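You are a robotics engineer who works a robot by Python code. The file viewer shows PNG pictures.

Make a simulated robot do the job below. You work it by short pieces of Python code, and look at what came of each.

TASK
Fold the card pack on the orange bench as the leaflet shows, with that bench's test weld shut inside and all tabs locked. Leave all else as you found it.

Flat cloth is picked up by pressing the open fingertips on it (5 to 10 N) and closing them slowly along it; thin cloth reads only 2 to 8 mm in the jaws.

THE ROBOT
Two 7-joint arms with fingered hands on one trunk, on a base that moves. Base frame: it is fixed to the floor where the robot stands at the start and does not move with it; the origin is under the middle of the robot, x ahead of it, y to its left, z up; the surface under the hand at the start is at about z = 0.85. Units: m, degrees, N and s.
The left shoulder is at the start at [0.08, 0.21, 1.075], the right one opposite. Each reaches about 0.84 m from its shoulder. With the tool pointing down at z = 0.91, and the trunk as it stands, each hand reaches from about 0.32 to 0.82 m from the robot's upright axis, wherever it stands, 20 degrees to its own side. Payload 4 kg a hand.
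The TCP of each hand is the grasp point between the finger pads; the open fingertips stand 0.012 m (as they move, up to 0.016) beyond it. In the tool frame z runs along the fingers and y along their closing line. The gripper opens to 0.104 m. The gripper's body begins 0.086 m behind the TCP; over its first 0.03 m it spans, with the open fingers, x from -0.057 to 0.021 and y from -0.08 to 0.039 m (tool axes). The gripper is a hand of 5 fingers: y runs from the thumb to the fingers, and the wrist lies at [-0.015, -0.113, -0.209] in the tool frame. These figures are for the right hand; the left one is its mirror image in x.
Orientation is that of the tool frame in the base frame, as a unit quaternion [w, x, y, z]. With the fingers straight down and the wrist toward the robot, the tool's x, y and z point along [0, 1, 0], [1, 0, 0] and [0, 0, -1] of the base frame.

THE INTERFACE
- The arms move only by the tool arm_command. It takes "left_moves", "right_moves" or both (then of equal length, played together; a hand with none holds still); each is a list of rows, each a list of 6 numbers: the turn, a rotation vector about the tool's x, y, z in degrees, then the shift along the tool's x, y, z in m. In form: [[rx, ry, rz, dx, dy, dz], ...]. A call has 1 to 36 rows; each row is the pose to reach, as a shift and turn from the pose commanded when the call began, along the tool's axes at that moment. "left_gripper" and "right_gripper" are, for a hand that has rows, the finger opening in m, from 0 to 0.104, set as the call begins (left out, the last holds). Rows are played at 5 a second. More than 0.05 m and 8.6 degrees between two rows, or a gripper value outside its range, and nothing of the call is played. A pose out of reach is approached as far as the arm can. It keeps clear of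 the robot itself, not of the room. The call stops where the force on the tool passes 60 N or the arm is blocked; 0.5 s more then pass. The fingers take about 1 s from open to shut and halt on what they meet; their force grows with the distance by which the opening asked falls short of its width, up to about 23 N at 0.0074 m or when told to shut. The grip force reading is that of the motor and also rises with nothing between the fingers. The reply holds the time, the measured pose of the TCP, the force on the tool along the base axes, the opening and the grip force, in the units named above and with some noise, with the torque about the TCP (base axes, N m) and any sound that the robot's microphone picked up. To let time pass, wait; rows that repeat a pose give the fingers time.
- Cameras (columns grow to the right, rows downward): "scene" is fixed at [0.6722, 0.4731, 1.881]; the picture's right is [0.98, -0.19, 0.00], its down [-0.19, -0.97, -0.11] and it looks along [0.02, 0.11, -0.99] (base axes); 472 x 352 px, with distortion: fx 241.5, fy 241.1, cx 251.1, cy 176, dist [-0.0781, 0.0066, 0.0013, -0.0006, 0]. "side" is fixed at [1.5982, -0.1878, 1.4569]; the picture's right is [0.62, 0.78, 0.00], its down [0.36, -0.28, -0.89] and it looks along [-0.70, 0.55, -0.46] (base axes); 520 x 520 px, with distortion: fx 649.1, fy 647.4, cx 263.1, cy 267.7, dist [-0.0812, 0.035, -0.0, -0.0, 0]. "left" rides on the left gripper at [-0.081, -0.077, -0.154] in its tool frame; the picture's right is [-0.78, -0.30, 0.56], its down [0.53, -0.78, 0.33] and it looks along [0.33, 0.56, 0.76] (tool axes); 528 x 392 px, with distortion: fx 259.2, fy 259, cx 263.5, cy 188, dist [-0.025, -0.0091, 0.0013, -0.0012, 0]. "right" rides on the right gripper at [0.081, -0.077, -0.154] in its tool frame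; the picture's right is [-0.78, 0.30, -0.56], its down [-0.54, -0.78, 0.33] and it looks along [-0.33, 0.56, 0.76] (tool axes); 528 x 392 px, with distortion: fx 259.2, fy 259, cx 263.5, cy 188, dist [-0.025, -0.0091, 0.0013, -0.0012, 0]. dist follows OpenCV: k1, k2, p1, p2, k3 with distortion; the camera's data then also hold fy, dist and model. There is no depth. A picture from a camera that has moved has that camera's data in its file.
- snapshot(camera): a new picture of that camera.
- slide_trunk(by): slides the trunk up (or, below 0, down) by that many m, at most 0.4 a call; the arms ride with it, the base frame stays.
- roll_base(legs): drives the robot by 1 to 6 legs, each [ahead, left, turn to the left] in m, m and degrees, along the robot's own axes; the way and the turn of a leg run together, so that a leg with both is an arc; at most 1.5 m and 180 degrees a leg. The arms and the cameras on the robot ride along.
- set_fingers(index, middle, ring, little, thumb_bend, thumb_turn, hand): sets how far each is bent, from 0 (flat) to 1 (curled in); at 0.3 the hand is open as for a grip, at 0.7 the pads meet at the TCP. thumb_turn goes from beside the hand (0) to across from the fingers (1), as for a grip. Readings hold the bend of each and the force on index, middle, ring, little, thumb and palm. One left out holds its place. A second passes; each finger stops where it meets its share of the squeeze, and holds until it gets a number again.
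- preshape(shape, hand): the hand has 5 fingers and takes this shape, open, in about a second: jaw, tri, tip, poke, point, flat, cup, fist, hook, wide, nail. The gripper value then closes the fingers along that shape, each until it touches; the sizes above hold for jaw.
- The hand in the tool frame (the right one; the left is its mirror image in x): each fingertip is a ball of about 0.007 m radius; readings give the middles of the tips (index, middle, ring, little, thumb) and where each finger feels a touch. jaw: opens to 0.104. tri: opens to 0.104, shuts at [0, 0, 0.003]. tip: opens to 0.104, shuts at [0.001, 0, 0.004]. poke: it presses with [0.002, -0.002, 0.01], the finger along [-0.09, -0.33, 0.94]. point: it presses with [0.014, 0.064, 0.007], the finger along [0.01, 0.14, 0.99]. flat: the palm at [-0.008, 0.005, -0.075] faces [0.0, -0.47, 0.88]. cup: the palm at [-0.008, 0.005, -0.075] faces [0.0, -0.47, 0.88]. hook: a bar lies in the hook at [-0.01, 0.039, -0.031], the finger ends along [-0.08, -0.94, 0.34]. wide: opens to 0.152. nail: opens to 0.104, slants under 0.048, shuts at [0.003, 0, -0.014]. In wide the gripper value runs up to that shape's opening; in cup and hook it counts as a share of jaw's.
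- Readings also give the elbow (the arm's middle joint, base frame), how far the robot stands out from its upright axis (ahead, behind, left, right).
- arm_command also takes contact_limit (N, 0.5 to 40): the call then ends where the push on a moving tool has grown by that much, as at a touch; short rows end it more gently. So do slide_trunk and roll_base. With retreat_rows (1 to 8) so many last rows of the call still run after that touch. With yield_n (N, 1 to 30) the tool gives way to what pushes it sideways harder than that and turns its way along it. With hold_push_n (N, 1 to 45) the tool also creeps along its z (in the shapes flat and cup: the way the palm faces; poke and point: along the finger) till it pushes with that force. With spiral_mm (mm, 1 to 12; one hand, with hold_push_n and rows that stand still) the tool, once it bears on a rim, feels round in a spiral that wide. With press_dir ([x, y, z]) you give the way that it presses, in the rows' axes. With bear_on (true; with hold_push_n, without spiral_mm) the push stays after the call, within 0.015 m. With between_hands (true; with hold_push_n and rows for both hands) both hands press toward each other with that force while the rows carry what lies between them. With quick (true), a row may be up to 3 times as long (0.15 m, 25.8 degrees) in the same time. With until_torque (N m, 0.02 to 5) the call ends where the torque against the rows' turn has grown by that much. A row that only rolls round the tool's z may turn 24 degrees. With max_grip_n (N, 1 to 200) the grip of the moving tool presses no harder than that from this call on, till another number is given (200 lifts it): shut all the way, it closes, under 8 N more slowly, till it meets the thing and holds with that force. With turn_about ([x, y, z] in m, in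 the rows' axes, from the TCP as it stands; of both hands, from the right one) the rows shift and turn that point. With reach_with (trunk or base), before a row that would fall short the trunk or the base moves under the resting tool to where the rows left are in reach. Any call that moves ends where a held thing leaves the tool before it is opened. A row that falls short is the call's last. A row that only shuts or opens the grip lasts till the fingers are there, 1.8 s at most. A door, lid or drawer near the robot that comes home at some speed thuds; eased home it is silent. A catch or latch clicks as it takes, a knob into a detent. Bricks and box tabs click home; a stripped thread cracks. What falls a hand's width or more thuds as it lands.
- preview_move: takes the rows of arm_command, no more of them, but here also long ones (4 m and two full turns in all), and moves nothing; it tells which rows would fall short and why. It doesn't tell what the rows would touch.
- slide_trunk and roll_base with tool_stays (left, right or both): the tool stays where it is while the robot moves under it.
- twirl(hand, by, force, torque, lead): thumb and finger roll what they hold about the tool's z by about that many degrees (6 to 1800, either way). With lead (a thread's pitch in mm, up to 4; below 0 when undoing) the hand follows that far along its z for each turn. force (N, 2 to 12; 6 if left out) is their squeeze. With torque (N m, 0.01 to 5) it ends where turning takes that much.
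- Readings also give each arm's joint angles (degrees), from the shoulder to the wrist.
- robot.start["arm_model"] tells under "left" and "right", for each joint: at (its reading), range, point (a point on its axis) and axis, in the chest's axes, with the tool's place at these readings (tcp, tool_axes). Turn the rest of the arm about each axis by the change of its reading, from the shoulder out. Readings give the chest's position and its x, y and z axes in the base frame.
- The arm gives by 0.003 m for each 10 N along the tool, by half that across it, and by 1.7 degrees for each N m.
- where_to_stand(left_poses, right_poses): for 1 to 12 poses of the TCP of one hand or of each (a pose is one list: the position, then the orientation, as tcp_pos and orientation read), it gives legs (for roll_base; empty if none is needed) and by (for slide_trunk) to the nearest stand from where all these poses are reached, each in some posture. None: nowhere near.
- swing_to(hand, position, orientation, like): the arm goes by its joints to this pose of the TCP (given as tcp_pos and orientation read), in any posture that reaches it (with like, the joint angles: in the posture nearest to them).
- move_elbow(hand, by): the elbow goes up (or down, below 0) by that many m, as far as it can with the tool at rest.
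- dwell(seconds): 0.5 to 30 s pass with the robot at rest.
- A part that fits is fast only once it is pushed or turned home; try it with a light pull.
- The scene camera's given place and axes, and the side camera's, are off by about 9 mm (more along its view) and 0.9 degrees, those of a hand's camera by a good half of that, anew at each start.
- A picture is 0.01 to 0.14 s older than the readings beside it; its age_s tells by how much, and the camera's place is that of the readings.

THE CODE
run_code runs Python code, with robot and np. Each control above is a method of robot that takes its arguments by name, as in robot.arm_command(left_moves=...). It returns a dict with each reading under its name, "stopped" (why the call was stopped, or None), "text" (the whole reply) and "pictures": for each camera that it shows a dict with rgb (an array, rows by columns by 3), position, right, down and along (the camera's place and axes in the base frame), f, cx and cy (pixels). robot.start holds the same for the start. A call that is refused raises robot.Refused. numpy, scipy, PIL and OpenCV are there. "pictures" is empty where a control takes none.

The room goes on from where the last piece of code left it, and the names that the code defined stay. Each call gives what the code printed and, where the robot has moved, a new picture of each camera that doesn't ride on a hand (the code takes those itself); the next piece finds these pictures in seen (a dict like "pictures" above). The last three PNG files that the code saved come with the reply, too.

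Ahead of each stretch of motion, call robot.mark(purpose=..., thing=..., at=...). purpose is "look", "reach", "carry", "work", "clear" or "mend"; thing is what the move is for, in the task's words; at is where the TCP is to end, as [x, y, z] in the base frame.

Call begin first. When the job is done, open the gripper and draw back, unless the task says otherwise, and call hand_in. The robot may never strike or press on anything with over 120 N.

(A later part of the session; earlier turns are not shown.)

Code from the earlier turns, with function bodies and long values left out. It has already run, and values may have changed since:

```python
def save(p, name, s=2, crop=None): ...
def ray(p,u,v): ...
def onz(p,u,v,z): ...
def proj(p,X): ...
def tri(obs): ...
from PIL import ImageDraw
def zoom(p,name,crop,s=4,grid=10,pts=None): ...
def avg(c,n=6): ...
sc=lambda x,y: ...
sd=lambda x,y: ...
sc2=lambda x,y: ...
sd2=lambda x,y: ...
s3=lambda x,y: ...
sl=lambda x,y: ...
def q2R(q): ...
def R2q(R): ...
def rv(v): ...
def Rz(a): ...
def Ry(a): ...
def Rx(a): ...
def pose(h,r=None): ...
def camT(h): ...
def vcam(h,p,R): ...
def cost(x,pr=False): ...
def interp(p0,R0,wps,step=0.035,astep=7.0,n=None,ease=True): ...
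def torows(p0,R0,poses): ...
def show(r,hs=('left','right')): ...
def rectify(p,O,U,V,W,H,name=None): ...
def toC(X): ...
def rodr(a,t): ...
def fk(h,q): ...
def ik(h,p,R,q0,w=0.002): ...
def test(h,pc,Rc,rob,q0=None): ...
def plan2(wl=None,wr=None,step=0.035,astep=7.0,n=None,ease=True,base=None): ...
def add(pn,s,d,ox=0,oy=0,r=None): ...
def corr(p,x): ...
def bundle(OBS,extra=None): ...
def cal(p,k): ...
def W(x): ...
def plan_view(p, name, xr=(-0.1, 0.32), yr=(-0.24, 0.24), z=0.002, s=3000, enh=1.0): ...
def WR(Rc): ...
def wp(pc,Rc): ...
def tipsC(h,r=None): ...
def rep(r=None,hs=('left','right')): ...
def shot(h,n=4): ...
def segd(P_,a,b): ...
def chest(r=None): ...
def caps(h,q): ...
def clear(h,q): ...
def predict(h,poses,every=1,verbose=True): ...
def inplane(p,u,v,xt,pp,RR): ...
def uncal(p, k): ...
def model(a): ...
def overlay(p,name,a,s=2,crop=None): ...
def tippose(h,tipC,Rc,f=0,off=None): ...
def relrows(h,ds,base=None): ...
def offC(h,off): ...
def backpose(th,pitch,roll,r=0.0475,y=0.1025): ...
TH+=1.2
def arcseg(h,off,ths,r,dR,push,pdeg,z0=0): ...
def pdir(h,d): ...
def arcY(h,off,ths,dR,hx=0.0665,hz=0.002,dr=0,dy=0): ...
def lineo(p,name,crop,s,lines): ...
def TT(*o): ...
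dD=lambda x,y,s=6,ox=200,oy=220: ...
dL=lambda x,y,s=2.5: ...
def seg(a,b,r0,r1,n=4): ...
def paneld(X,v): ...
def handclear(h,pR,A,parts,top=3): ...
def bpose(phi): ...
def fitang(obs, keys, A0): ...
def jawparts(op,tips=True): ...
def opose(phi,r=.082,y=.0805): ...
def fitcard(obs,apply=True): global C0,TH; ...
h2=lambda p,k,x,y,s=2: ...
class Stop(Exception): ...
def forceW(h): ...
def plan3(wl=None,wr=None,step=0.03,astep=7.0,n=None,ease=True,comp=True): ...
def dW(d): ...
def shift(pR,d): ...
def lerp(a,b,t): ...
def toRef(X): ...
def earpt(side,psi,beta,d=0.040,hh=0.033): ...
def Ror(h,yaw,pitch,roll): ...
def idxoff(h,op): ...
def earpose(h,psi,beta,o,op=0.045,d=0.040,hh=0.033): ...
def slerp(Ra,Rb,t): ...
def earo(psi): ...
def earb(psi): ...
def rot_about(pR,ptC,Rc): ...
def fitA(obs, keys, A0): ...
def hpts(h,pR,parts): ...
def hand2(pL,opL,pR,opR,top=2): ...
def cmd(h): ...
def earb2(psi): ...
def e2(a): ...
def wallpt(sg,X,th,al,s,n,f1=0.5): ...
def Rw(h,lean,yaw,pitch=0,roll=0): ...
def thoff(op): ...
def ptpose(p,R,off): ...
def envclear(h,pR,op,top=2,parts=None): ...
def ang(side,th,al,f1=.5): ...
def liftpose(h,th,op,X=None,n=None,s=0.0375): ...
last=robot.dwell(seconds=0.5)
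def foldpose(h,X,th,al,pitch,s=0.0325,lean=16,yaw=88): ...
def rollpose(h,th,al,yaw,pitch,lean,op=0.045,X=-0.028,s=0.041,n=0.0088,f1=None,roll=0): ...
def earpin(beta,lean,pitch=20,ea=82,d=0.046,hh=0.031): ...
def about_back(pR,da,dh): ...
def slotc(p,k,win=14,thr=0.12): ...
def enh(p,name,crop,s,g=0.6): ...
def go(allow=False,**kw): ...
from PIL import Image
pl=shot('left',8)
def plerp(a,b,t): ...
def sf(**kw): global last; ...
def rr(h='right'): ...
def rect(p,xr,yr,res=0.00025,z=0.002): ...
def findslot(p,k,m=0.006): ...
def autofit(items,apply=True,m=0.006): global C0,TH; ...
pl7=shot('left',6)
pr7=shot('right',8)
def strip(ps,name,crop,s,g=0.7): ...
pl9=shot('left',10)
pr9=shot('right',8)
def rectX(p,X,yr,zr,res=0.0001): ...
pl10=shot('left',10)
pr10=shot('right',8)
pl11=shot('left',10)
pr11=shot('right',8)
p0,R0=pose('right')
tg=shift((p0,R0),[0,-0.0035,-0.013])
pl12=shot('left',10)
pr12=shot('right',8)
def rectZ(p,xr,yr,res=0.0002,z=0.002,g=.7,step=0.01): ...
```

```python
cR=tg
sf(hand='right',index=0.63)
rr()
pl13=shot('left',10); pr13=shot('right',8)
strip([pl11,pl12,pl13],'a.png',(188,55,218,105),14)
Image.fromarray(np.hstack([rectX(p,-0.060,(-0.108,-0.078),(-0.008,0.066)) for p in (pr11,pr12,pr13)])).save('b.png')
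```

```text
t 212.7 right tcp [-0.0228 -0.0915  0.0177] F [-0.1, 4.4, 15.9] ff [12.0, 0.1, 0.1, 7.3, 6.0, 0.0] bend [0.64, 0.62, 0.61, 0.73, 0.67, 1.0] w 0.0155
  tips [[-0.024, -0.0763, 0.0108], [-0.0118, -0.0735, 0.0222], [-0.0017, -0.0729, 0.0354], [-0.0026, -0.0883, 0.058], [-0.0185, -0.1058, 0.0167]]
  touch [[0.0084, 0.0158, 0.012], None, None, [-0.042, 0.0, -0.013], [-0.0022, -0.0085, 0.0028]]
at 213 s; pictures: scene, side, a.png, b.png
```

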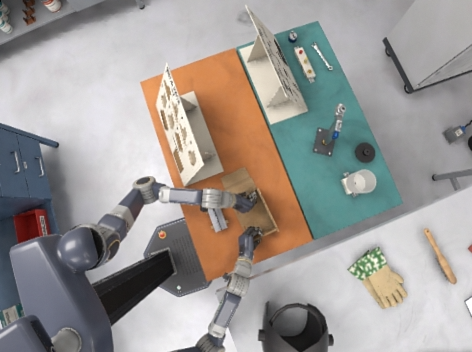

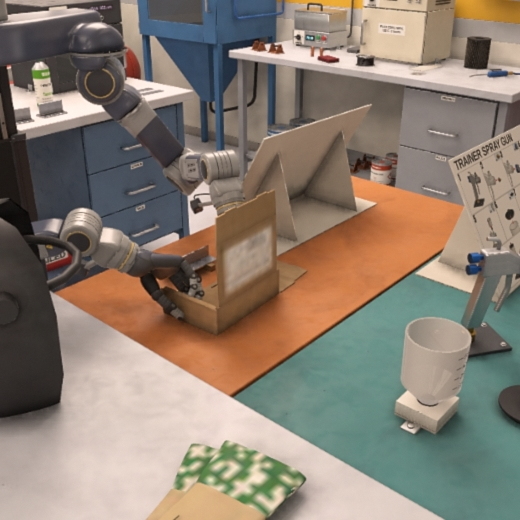

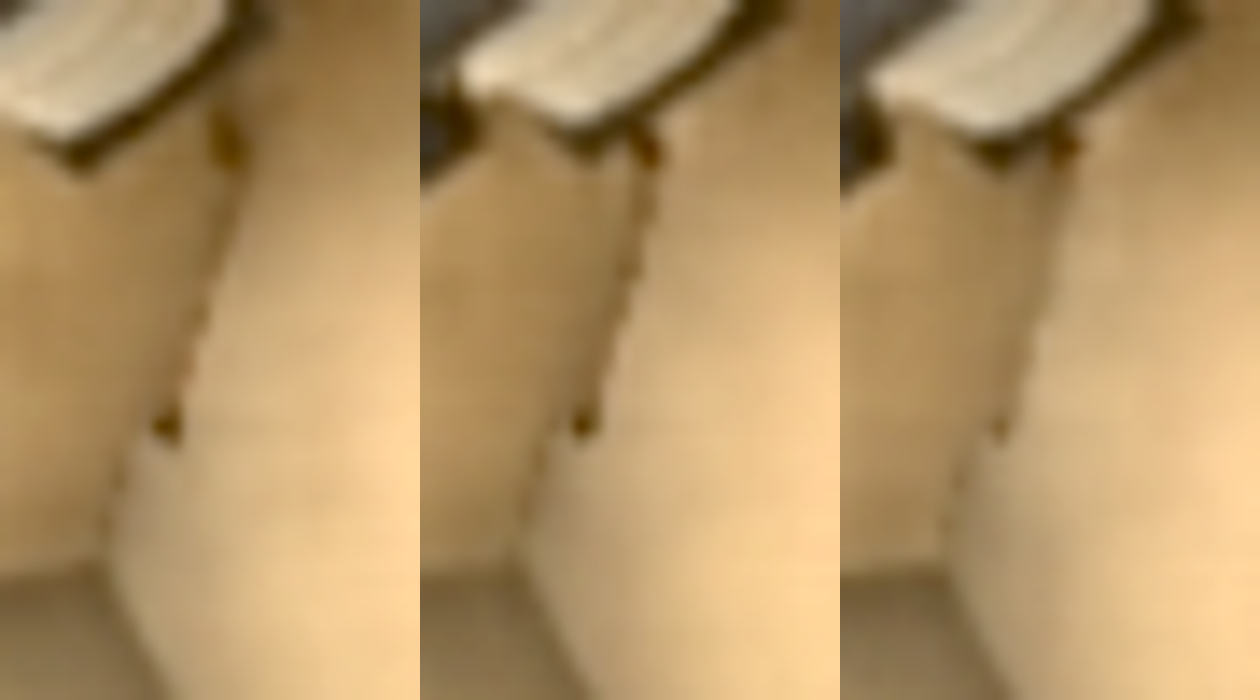

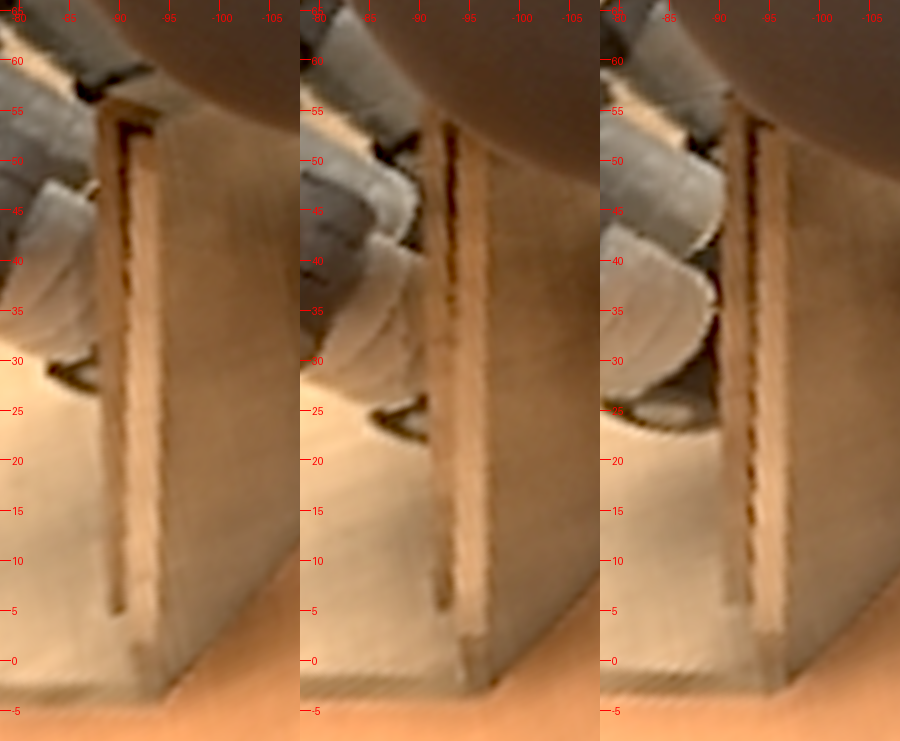

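```python
robot.mark(purpose='clear',thing='right wall of the card pack',at=[float(v) for v in pose('right')[0]])
sf(hand='right',little=0.61,thumb_bend=0.62)
rr()
pl14=shot('left',10); pr14=shot('right',8)
strip([pl12,pl13,pl14],'a.png',(188,55,218,105),14)
Image.fromarray(np.hstack([rectX(p,-0.060,(-0.108,-0.078),(-0.008,0.066)) for p in (pr12,pr13,pr14)])).save('b.png')
enh(pl14,'c.png',(120,0,260,130),8)
```

```text
t 214.0 right tcp [-0.0219 -0.0915  0.0162] F [0.0, 4.7, 15.5] ff [15.5, 0.0, 0.0, 0.0, 0.0, 0.0] bend [0.65, 0.62, 0.61, 0.61, 0.61, 1.0] w 0.022
  tips [[-0.0232, -0.0772, 0.0101], [-0.0107, -0.0736, 0.021], [-0.0005, -0.0733, 0.034], [0.0029, -0.0719, 0.0554], [-0.0186, -0.1121, 0.0161]]
  touch [[0.0075, 0.0156, 0.0114], None, None, None, None]
at 214 s; pictures: scene, side, a.png, b.png, c.png
```

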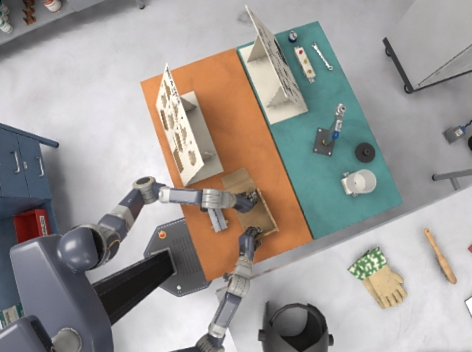

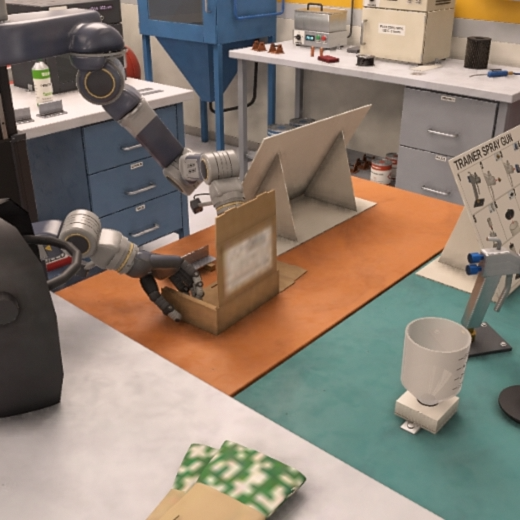

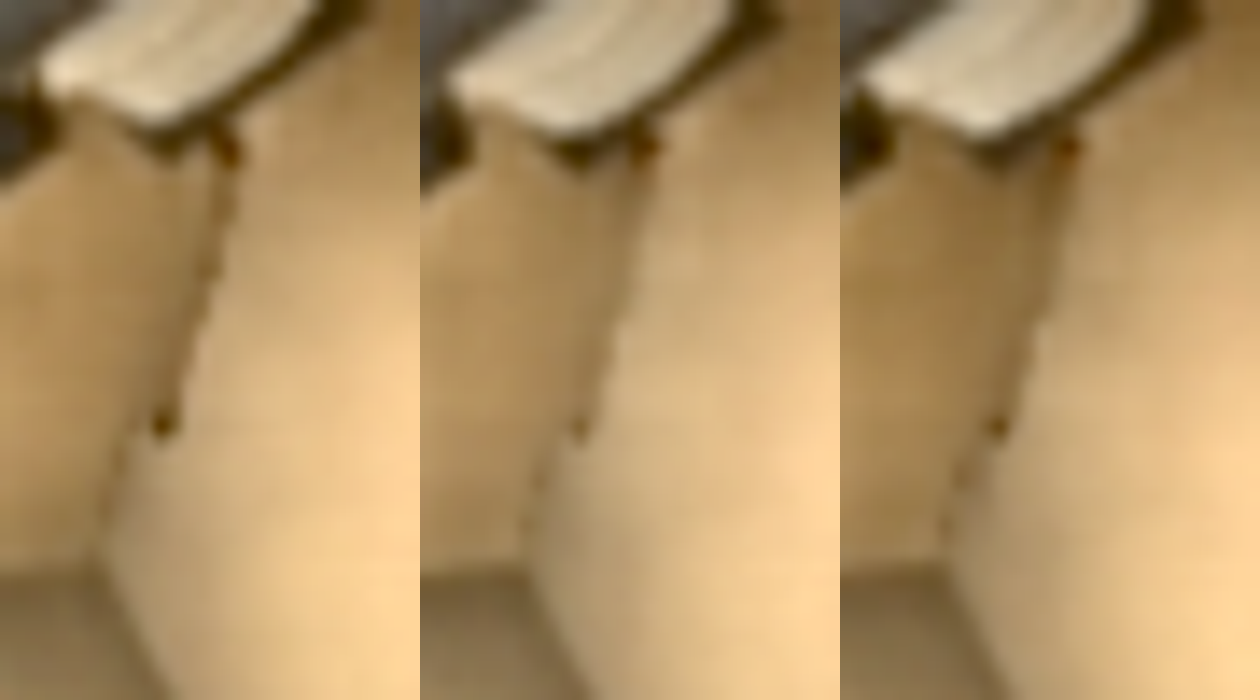

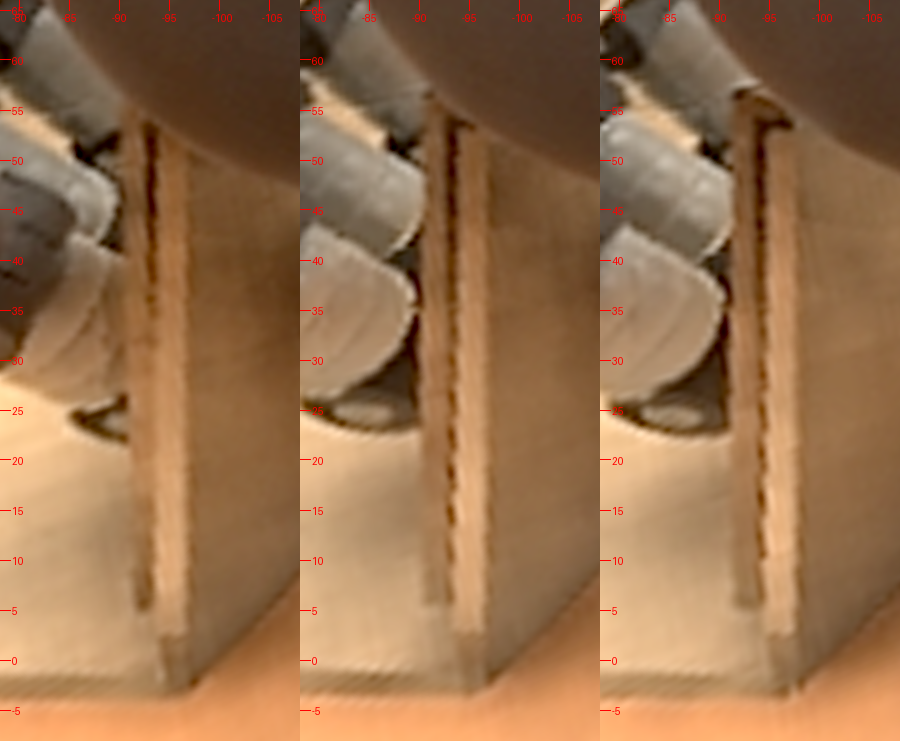

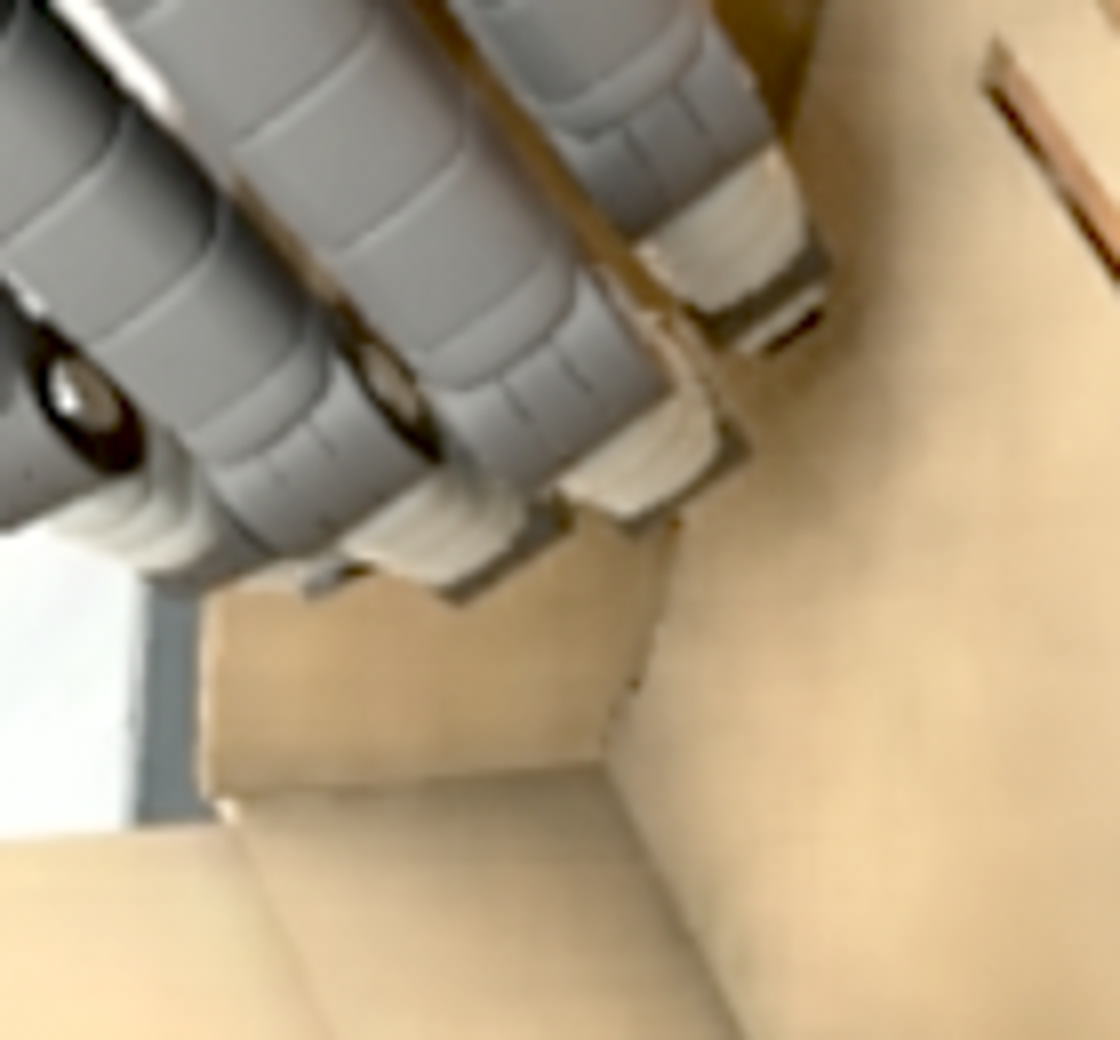

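```python
names=[k for k,v in globals().items() if isinstance(v,dict) and 'rgb' in v]
for k in names:
    v=globals()[k]; print(k,v['rgb'].shape,toC(np.array(v['position'])).round(3))
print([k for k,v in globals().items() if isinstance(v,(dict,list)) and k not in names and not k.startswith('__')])
```

```text
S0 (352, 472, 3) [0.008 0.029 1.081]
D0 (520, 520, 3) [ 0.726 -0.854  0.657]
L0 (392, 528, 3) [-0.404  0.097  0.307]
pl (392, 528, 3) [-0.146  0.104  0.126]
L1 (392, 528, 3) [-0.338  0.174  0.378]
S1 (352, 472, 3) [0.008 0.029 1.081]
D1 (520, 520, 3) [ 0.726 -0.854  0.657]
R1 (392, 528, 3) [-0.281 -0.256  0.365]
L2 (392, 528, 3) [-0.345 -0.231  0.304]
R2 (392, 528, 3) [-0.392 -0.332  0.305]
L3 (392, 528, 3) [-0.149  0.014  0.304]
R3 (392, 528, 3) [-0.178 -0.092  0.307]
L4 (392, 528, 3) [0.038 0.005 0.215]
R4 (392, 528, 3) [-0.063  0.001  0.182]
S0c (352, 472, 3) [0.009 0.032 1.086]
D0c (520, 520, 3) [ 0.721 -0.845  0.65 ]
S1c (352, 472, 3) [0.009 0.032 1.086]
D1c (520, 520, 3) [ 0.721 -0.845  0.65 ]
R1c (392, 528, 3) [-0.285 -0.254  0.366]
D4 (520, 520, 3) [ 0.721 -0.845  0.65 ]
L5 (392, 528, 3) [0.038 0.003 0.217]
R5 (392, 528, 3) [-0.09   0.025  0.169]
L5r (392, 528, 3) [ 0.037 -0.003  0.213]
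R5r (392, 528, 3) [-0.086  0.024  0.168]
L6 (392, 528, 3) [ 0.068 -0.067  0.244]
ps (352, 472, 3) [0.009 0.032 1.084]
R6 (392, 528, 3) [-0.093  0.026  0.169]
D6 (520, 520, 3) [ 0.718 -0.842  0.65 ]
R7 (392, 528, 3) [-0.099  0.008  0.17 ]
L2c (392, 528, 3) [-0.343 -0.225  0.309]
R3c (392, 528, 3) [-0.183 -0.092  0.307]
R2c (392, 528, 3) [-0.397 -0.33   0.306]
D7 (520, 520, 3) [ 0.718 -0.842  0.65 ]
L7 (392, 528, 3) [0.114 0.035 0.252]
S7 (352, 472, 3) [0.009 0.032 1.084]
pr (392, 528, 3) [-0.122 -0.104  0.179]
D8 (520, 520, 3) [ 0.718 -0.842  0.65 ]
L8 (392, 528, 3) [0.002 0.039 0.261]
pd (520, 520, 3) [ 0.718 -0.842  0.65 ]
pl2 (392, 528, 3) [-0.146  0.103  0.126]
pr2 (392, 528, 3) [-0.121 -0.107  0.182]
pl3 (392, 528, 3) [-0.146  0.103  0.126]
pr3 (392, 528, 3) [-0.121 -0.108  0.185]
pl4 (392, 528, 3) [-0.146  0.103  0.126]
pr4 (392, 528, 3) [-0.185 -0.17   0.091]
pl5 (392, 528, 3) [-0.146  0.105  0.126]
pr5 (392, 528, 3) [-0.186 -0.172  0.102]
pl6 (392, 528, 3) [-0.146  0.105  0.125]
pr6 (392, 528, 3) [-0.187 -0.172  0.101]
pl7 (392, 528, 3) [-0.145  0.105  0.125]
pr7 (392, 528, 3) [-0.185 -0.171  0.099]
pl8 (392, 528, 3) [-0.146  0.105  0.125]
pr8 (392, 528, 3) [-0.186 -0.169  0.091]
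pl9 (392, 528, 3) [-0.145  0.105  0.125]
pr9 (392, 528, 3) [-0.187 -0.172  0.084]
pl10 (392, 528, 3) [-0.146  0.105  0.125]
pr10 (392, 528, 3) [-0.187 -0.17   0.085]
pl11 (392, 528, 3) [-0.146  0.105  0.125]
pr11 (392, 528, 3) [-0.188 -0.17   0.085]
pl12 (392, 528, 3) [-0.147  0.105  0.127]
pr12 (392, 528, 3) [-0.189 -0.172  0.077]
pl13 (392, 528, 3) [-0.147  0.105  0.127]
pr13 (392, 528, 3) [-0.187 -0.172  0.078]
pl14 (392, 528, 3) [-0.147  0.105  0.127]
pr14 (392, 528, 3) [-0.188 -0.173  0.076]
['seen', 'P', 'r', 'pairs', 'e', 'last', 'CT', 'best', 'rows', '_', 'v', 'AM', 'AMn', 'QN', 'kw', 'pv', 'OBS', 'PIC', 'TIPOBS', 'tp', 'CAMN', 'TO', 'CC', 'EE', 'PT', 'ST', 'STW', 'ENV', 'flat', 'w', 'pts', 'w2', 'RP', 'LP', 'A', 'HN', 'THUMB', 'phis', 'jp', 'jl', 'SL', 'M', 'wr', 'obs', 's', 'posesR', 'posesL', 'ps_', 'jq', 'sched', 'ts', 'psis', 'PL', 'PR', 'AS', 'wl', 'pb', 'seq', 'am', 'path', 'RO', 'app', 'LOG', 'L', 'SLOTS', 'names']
at 214 s; pictures: none, as the robot has not moved
```

```python
Image.fromarray(rectZ(pl,(-0.075,0.02),(0.14,0.235),0.000125,step=0.005)).save('a.png')
enh(pl,'b.png',(300,330,440,392),8)
enh(pr14,'c.png',(430,100,528,260),6)
```

```text
at 214 s; pictures: a.png, b.png, c.png
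```

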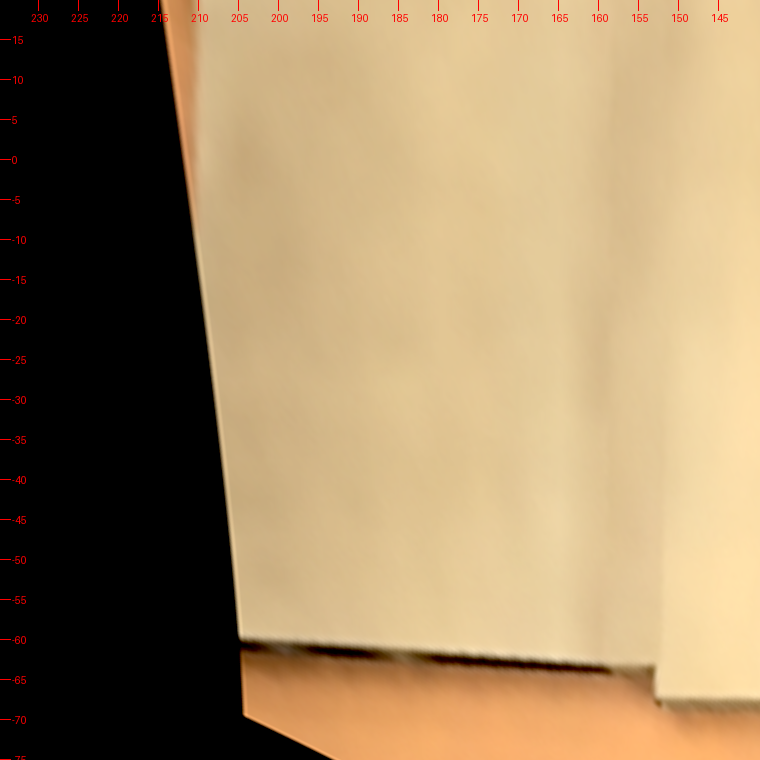

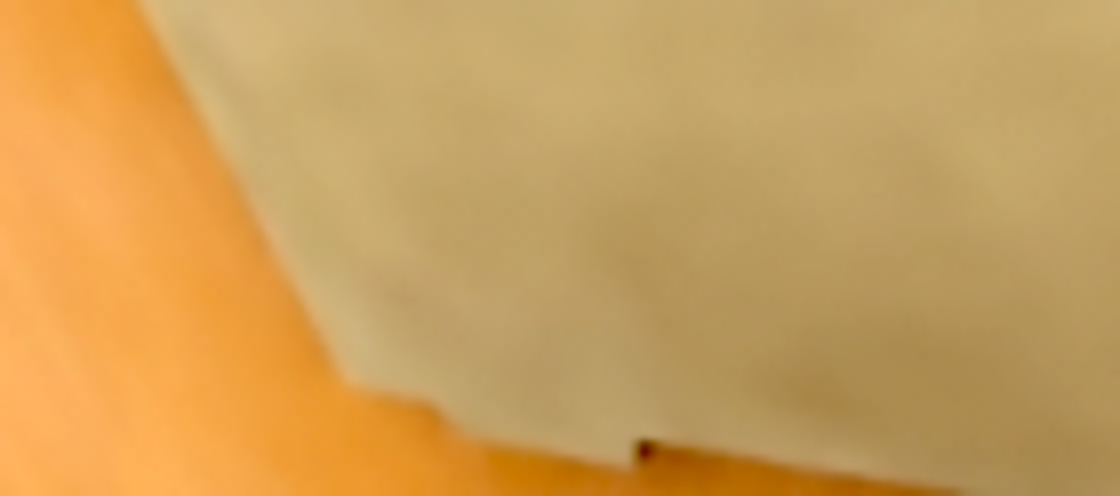

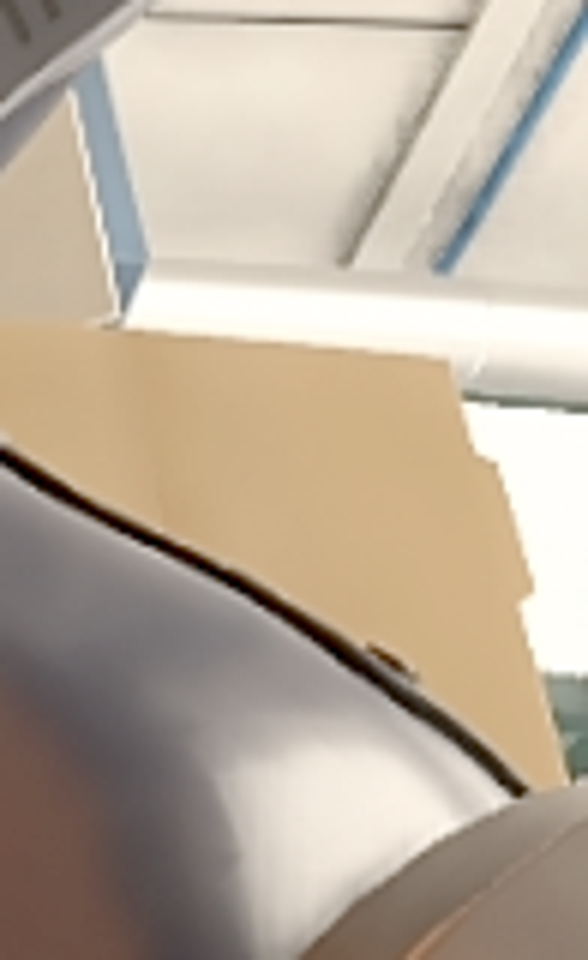

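```python
Image.fromarray(np.hstack([rectZ(p,(0.005,0.07),(0.195,0.225),0.0001,step=0.005,g=1) for p in (pl,pl7,pl14)])).save('a.png')
```

```text
at 214 s; pictures: a.png
```

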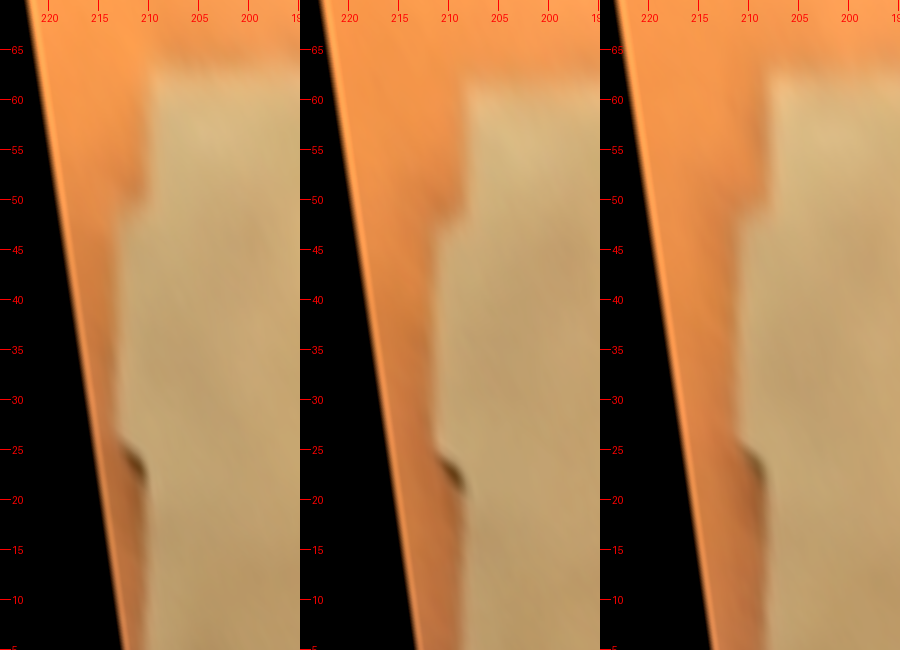

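```python
up=wp([-0.022,-0.0935,0.029],Rw('right',40,89,1))
robot.mark(purpose='work',thing='tabs of the right inner wall',at=[float(v) for v in shift(up,[0,0,-0.006])[0]])
go(allow=True,right_moves=torows(cR[0],cR[1],interp(cR[0],cR[1],[up],n=3)))
rr()
sf(hand='right',little=0.765,thumb_bend=0.675)
rr()
pl15=shot('left',10); pr15=shot('right',8)
Image.fromarray(np.hstack([rectX(p,-0.060,(-0.108,-0.078),(-0.008,0.066)) for p in (pr7,pr14,pr15)])).save('b.png')
enh(pl15,'c.png',(90,0,260,130),6)
```

```text
t 215.1 right tcp [-0.0201 -0.0933  0.0275] F [0.8, -0.1, -0.8] ff [0.0, 0.0, 0.1, 0.1, 0.0, 0.1] bend [0.62, 0.62, 0.61, 0.61, 0.62, 1.0] w 0.0224
  tips [[-0.0224, -0.076, 0.0204], [-0.0085, -0.0756, 0.0318], [0.0024, -0.0755, 0.0444], [0.0054, -0.0731, 0.0647], [-0.0172, -0.1137, 0.0264]]
Traceback (most recent call last):
  File "code157", line 4, in <module>
    rr()
    ~~^^
  File "code140", line 8, in rr
    print('  tips',tipsC(h).round(4).tolist()); print('  touch',last[h+'_touch'])
                                                                ~~~~^^^^^^^^^^^^
KeyError: 'right_touch'
at 215 s; pictures: scene, side
```

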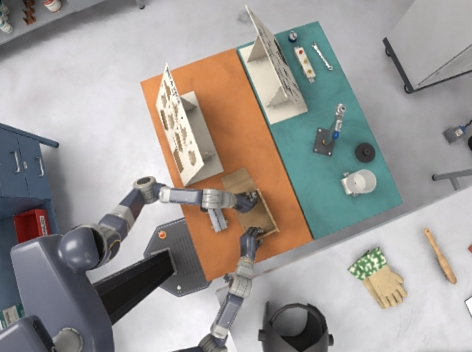

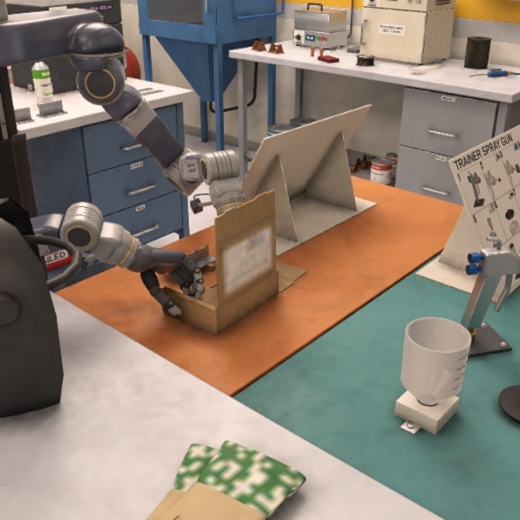

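```python
def rr(h='right'):
    print('t',last['time'],h,'tcp',toC(pose(h)[0]).round(4),'F',(Rz(TH).T@np.array(last[h+'_ft_force'])).round(1),'ff',last[h+'_finger forces'],'bend',last[h+'_bend'],'w',last[h+'_grip_width'])
    print('  tips',tipsC(h).round(4).tolist()); print('  touch',last.get(h+'_touch'))
pr15a=shot('right',8)
sf(hand='right',little=0.765,thumb_bend=0.67)
rr()
pl15=shot('left',10); pr15=shot('right',8)
Image.fromarray(np.hstack([rectX(p,-0.060,(-0.108,-0.078),(-0.008,0.066)) for p in (pr7,pr14,pr15a,pr15)])).save('b.png')
enh(pl15,'c.png',(90,0,260,130),6)
```

```text
t 216.4 right tcp [-0.02   -0.0928  0.0272] F [ 0.1 -0.1 -0.2] ff [0.0, 0.0, 0.0, 0.0, 0.4, 0.0] bend [0.63, 0.62, 0.61, 0.77, 0.66, 1.0] w 0.0115
  tips [[-0.0214, -0.0771, 0.0199], [-0.0084, -0.0751, 0.0315], [0.0025, -0.075, 0.0441], [-0.0061, -0.0966, 0.0682], [-0.0186, -0.1033, 0.0263]]
  touch [None, None, None, None, [-0.0005, -0.0024, 0.0016]]
at 216 s; pictures: scene, side, b.png, c.png
```

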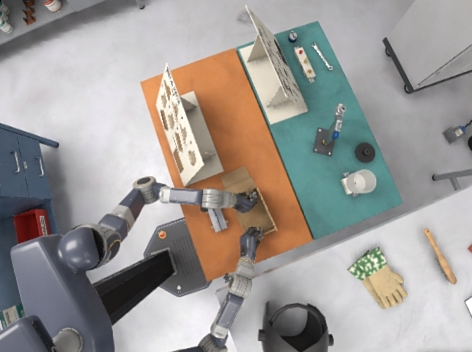

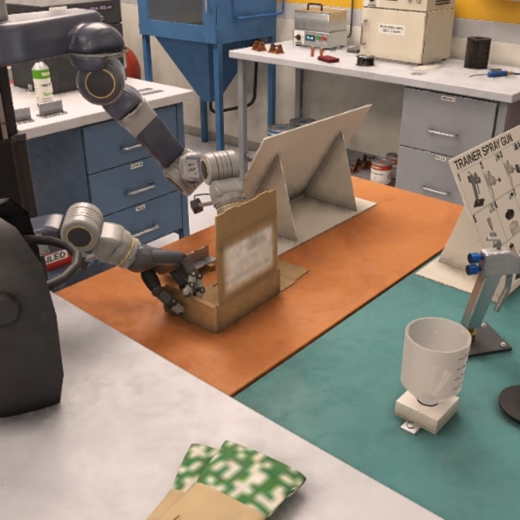

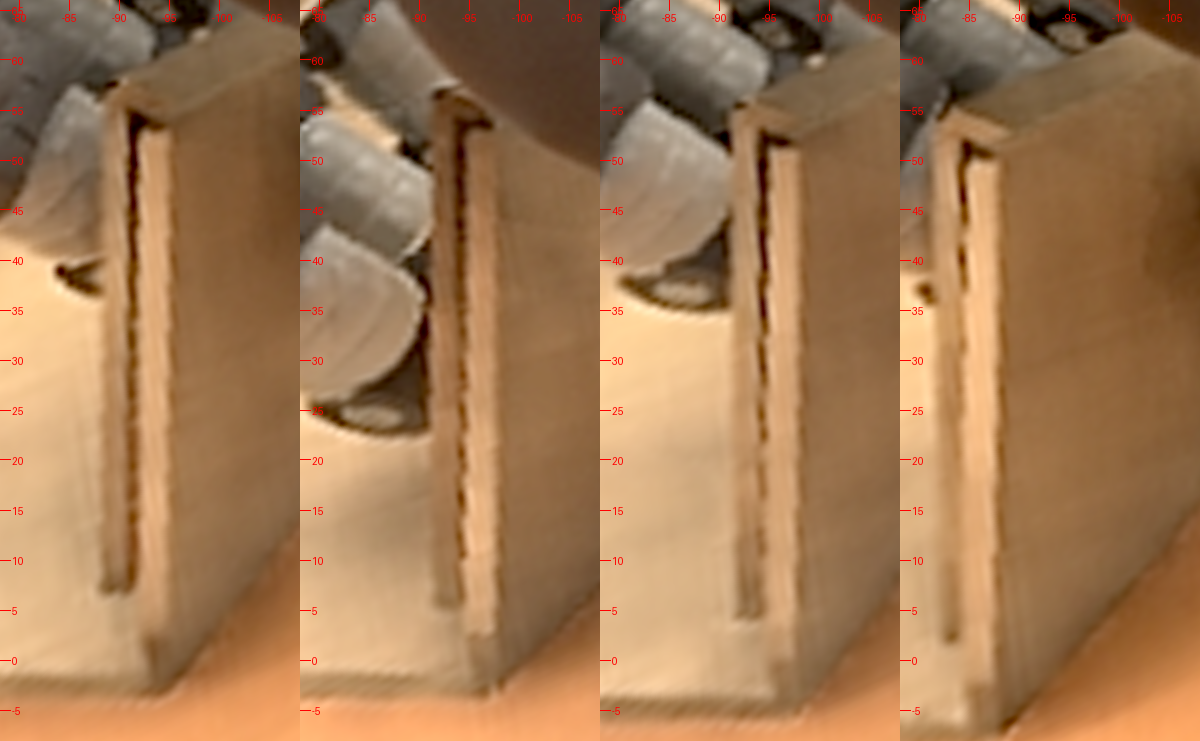

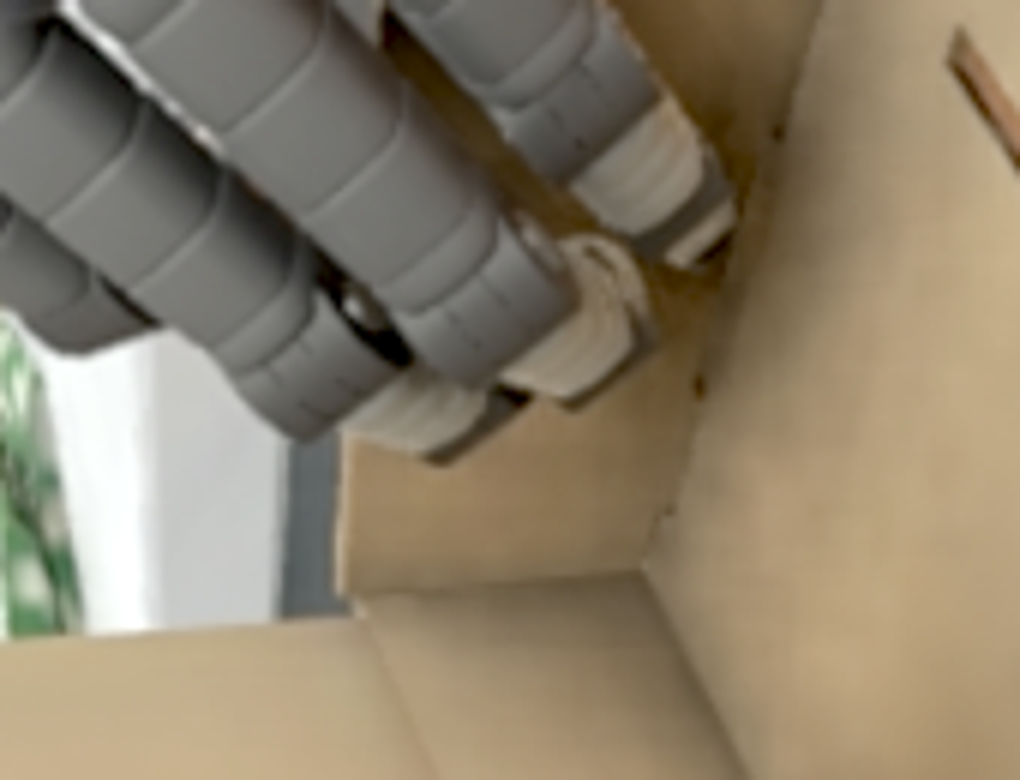

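```python
sf(hand='right',little=0.745)
rr(); rr('left')
pl16=shot('left',10); pr16=shot('right',8)
autofit([(pl16,['FL','FR','L1'])],m=0.009)
autofit([(pr16,['FR'])]*2,apply=False,m=0.009)
rr()
enh(pr16,'b.png',(200,130,380,250),6,.55)
overlay(pl16,'c.png',ang('R',90,180,0.46),4,(60,0,330,230))
```

```text
t 217.3 right tcp [-0.0196 -0.0938  0.0272] F [-0.2  0.3  0.5] ff [0.0, 0.0, 0.1, 0.1, 0.0, 0.0] bend [0.63, 0.62, 0.61, 0.74, 0.67, 1.0] w 0.0137
  tips [[-0.021, -0.0781, 0.0198], [-0.008, -0.076, 0.0314], [0.0028, -0.0759, 0.044], [-0.0007, -0.0932, 0.0658], [-0.0174, -0.1063, 0.0256]]
  touch None
t 217.3 left tcp [0.0166 0.0867 0.0235] F [0.7 0.6 3.2] ff [9.5, 0.9, 0.0, 0.1, 11.2, 0.0] bend [0.7, 0.72, 0.71, 0.71, 0.68, 1.0] w 0.0013
  tips [[0.0142, 0.084, 0.0159], [0.0259, 0.0847, 0.0267], [0.0393, 0.0822, 0.0389], [0.0455, 0.0805, 0.0568], [0.0157, 0.097, 0.0225]]
  touch [[-0.0074, -0.0001, 0.005], [0.0109, -0.0031, 0.0015], None, None, [-0.0001, -0.0045, 0.0011]]
FL [0.1 3.9] score 0.23
FR [-1.6  4.1] score 0.31
L1 [1.1 2.9] score 0.27
moved [-0.0008  0.0026 -1.2048] res mm [ 0.1 -0.1 -0.1 -0.3  0.   0.5]
C0 [0.6707 0.4449 0.8003] TH 14.182383118009968
FR [1.9 3.6] score 0.28
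FR [1.9 3.6] score 0.28
moved [ 0.0022  0.0033 -0.3573] res mm [-0. -0. -0. -0.]
t 217.3 right tcp [-0.0168 -0.0968  0.0272] F [-0.2  0.3  0.5] ff [0.0, 0.0, 0.1, 0.1, 0.0, 0.0] bend [0.63, 0.62, 0.61, 0.74, 0.67, 1.0] w 0.0137
  tips [[-0.0185, -0.0811, 0.0198], [-0.0056, -0.0788, 0.0314], [0.0052, -0.0784, 0.044], [0.0021, -0.0958, 0.0658], [-0.0143, -0.1093, 0.0256]]
  touch None
at 217 s; pictures: scene, side, b.png, c.png
```

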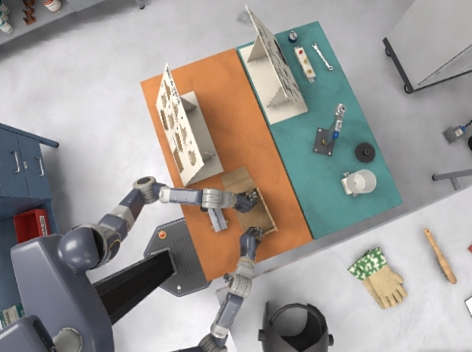

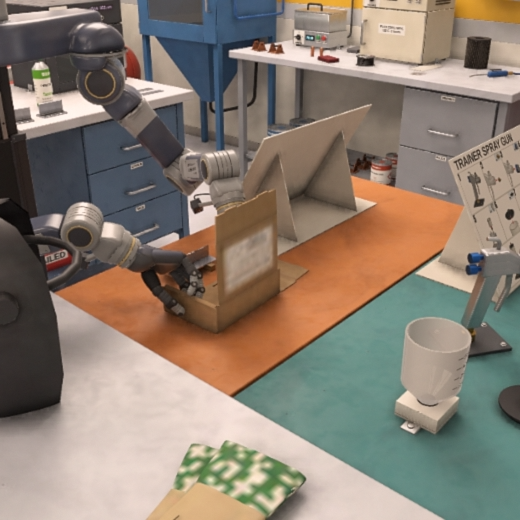

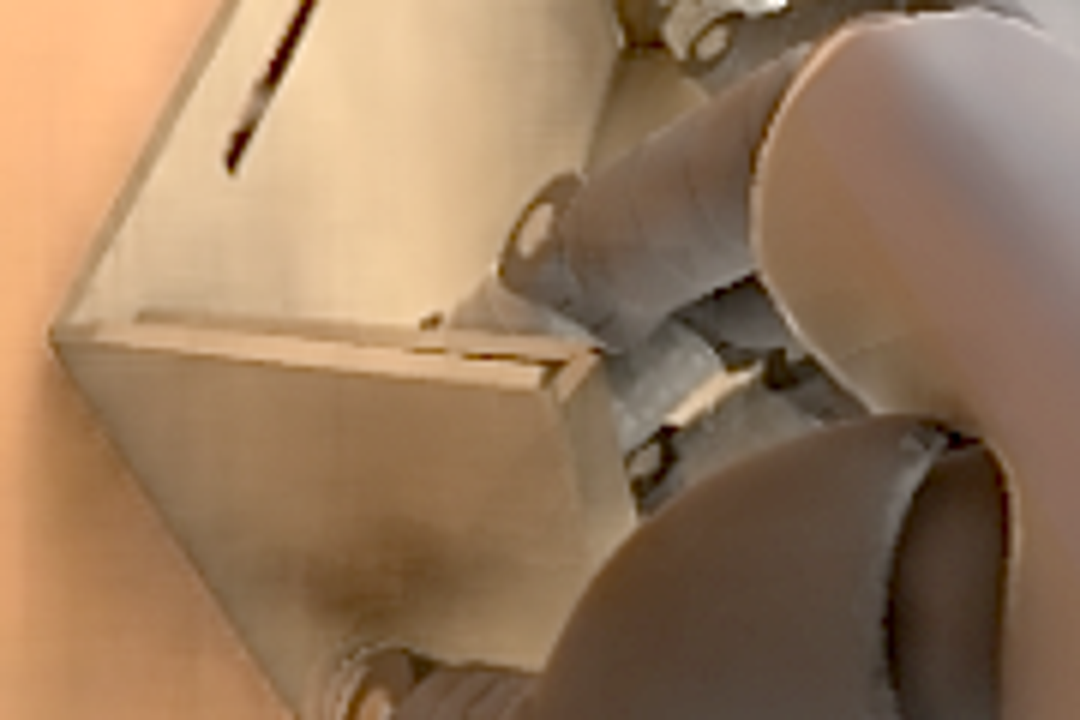

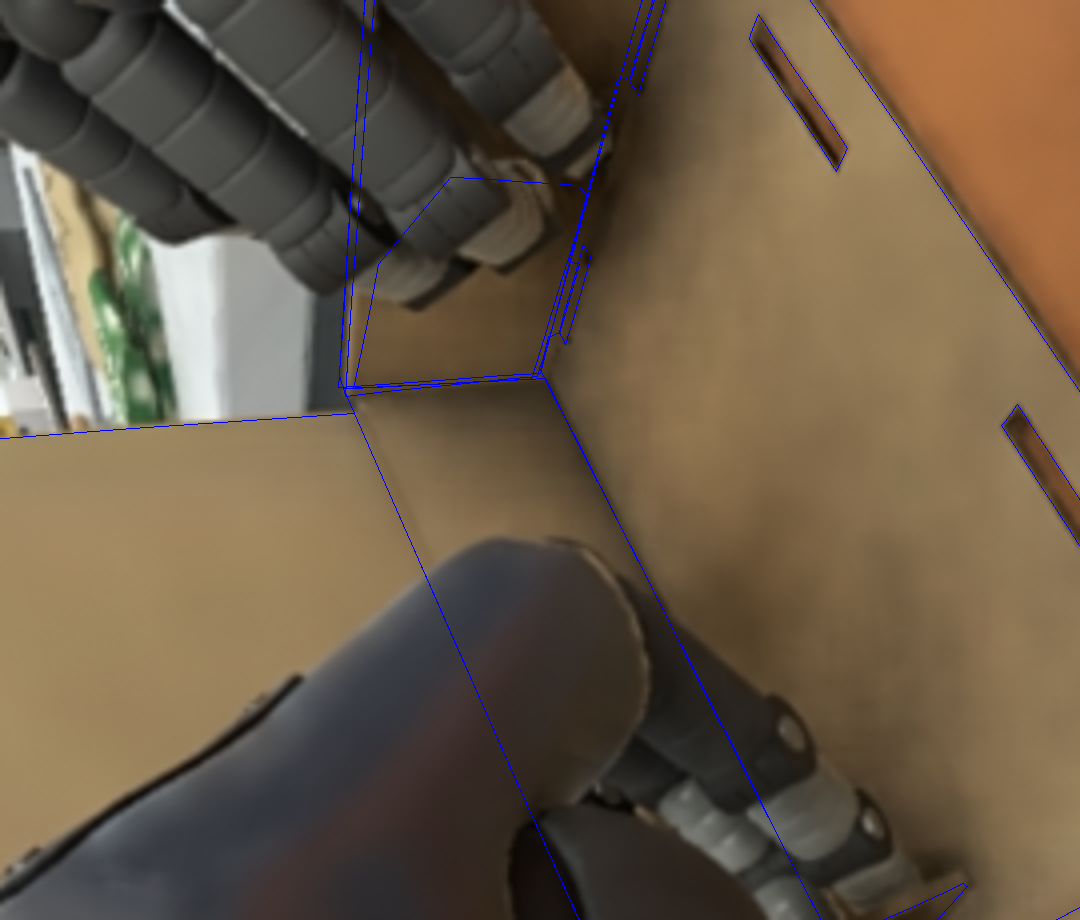

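```python
p0,R0=pose('right')
w1=shift((p0,R0),[0,0.0018,-0.003]); tg=shift((p0,R0),[-0.006,-0.003,-0.018])
PR=[w1]+interp(w1[0],w1[1],[tg],n=5,ease=False)+[tg]
go(allow=True,right_moves=torows(p0,R0,PR)); cR=tg
rr()
pl17=shot('left',10); pr17=shot('right',8)
strip([pl16,pl17],'a.png',(188,55,218,105),14)
Image.fromarray(np.hstack([rectX(p,-0.060,(-0.108,-0.078),(-0.008,0.066)) for p in (pr16,pr17)])).save('b.png')
enh(pl17,'c.png',(90,0,260,130),6)
```

```text
t 219.2 right tcp [-0.0235 -0.1002  0.0181] F [ 1.5 -2.3 15.3] ff [11.1, 0.4, 0.0, 7.5, 0.1, 0.1] bend [0.61, 0.61, 0.61, 0.74, 0.67, 1.0] w 0.0149
  tips [[-0.0247, -0.083, 0.011], [-0.0122, -0.0824, 0.0229], [-0.0016, -0.0823, 0.0357], [-0.0018, -0.1019, 0.06], [-0.021, -0.1127, 0.0163]]
  touch [[0.0093, 0.0181, 0.0122], [-0.0114, 0.0118, 0.0042], None, [-0.0433, 0.0046, -0.0126], None]
at 219 s; pictures: scene, side, a.png, b.png, c.png
```

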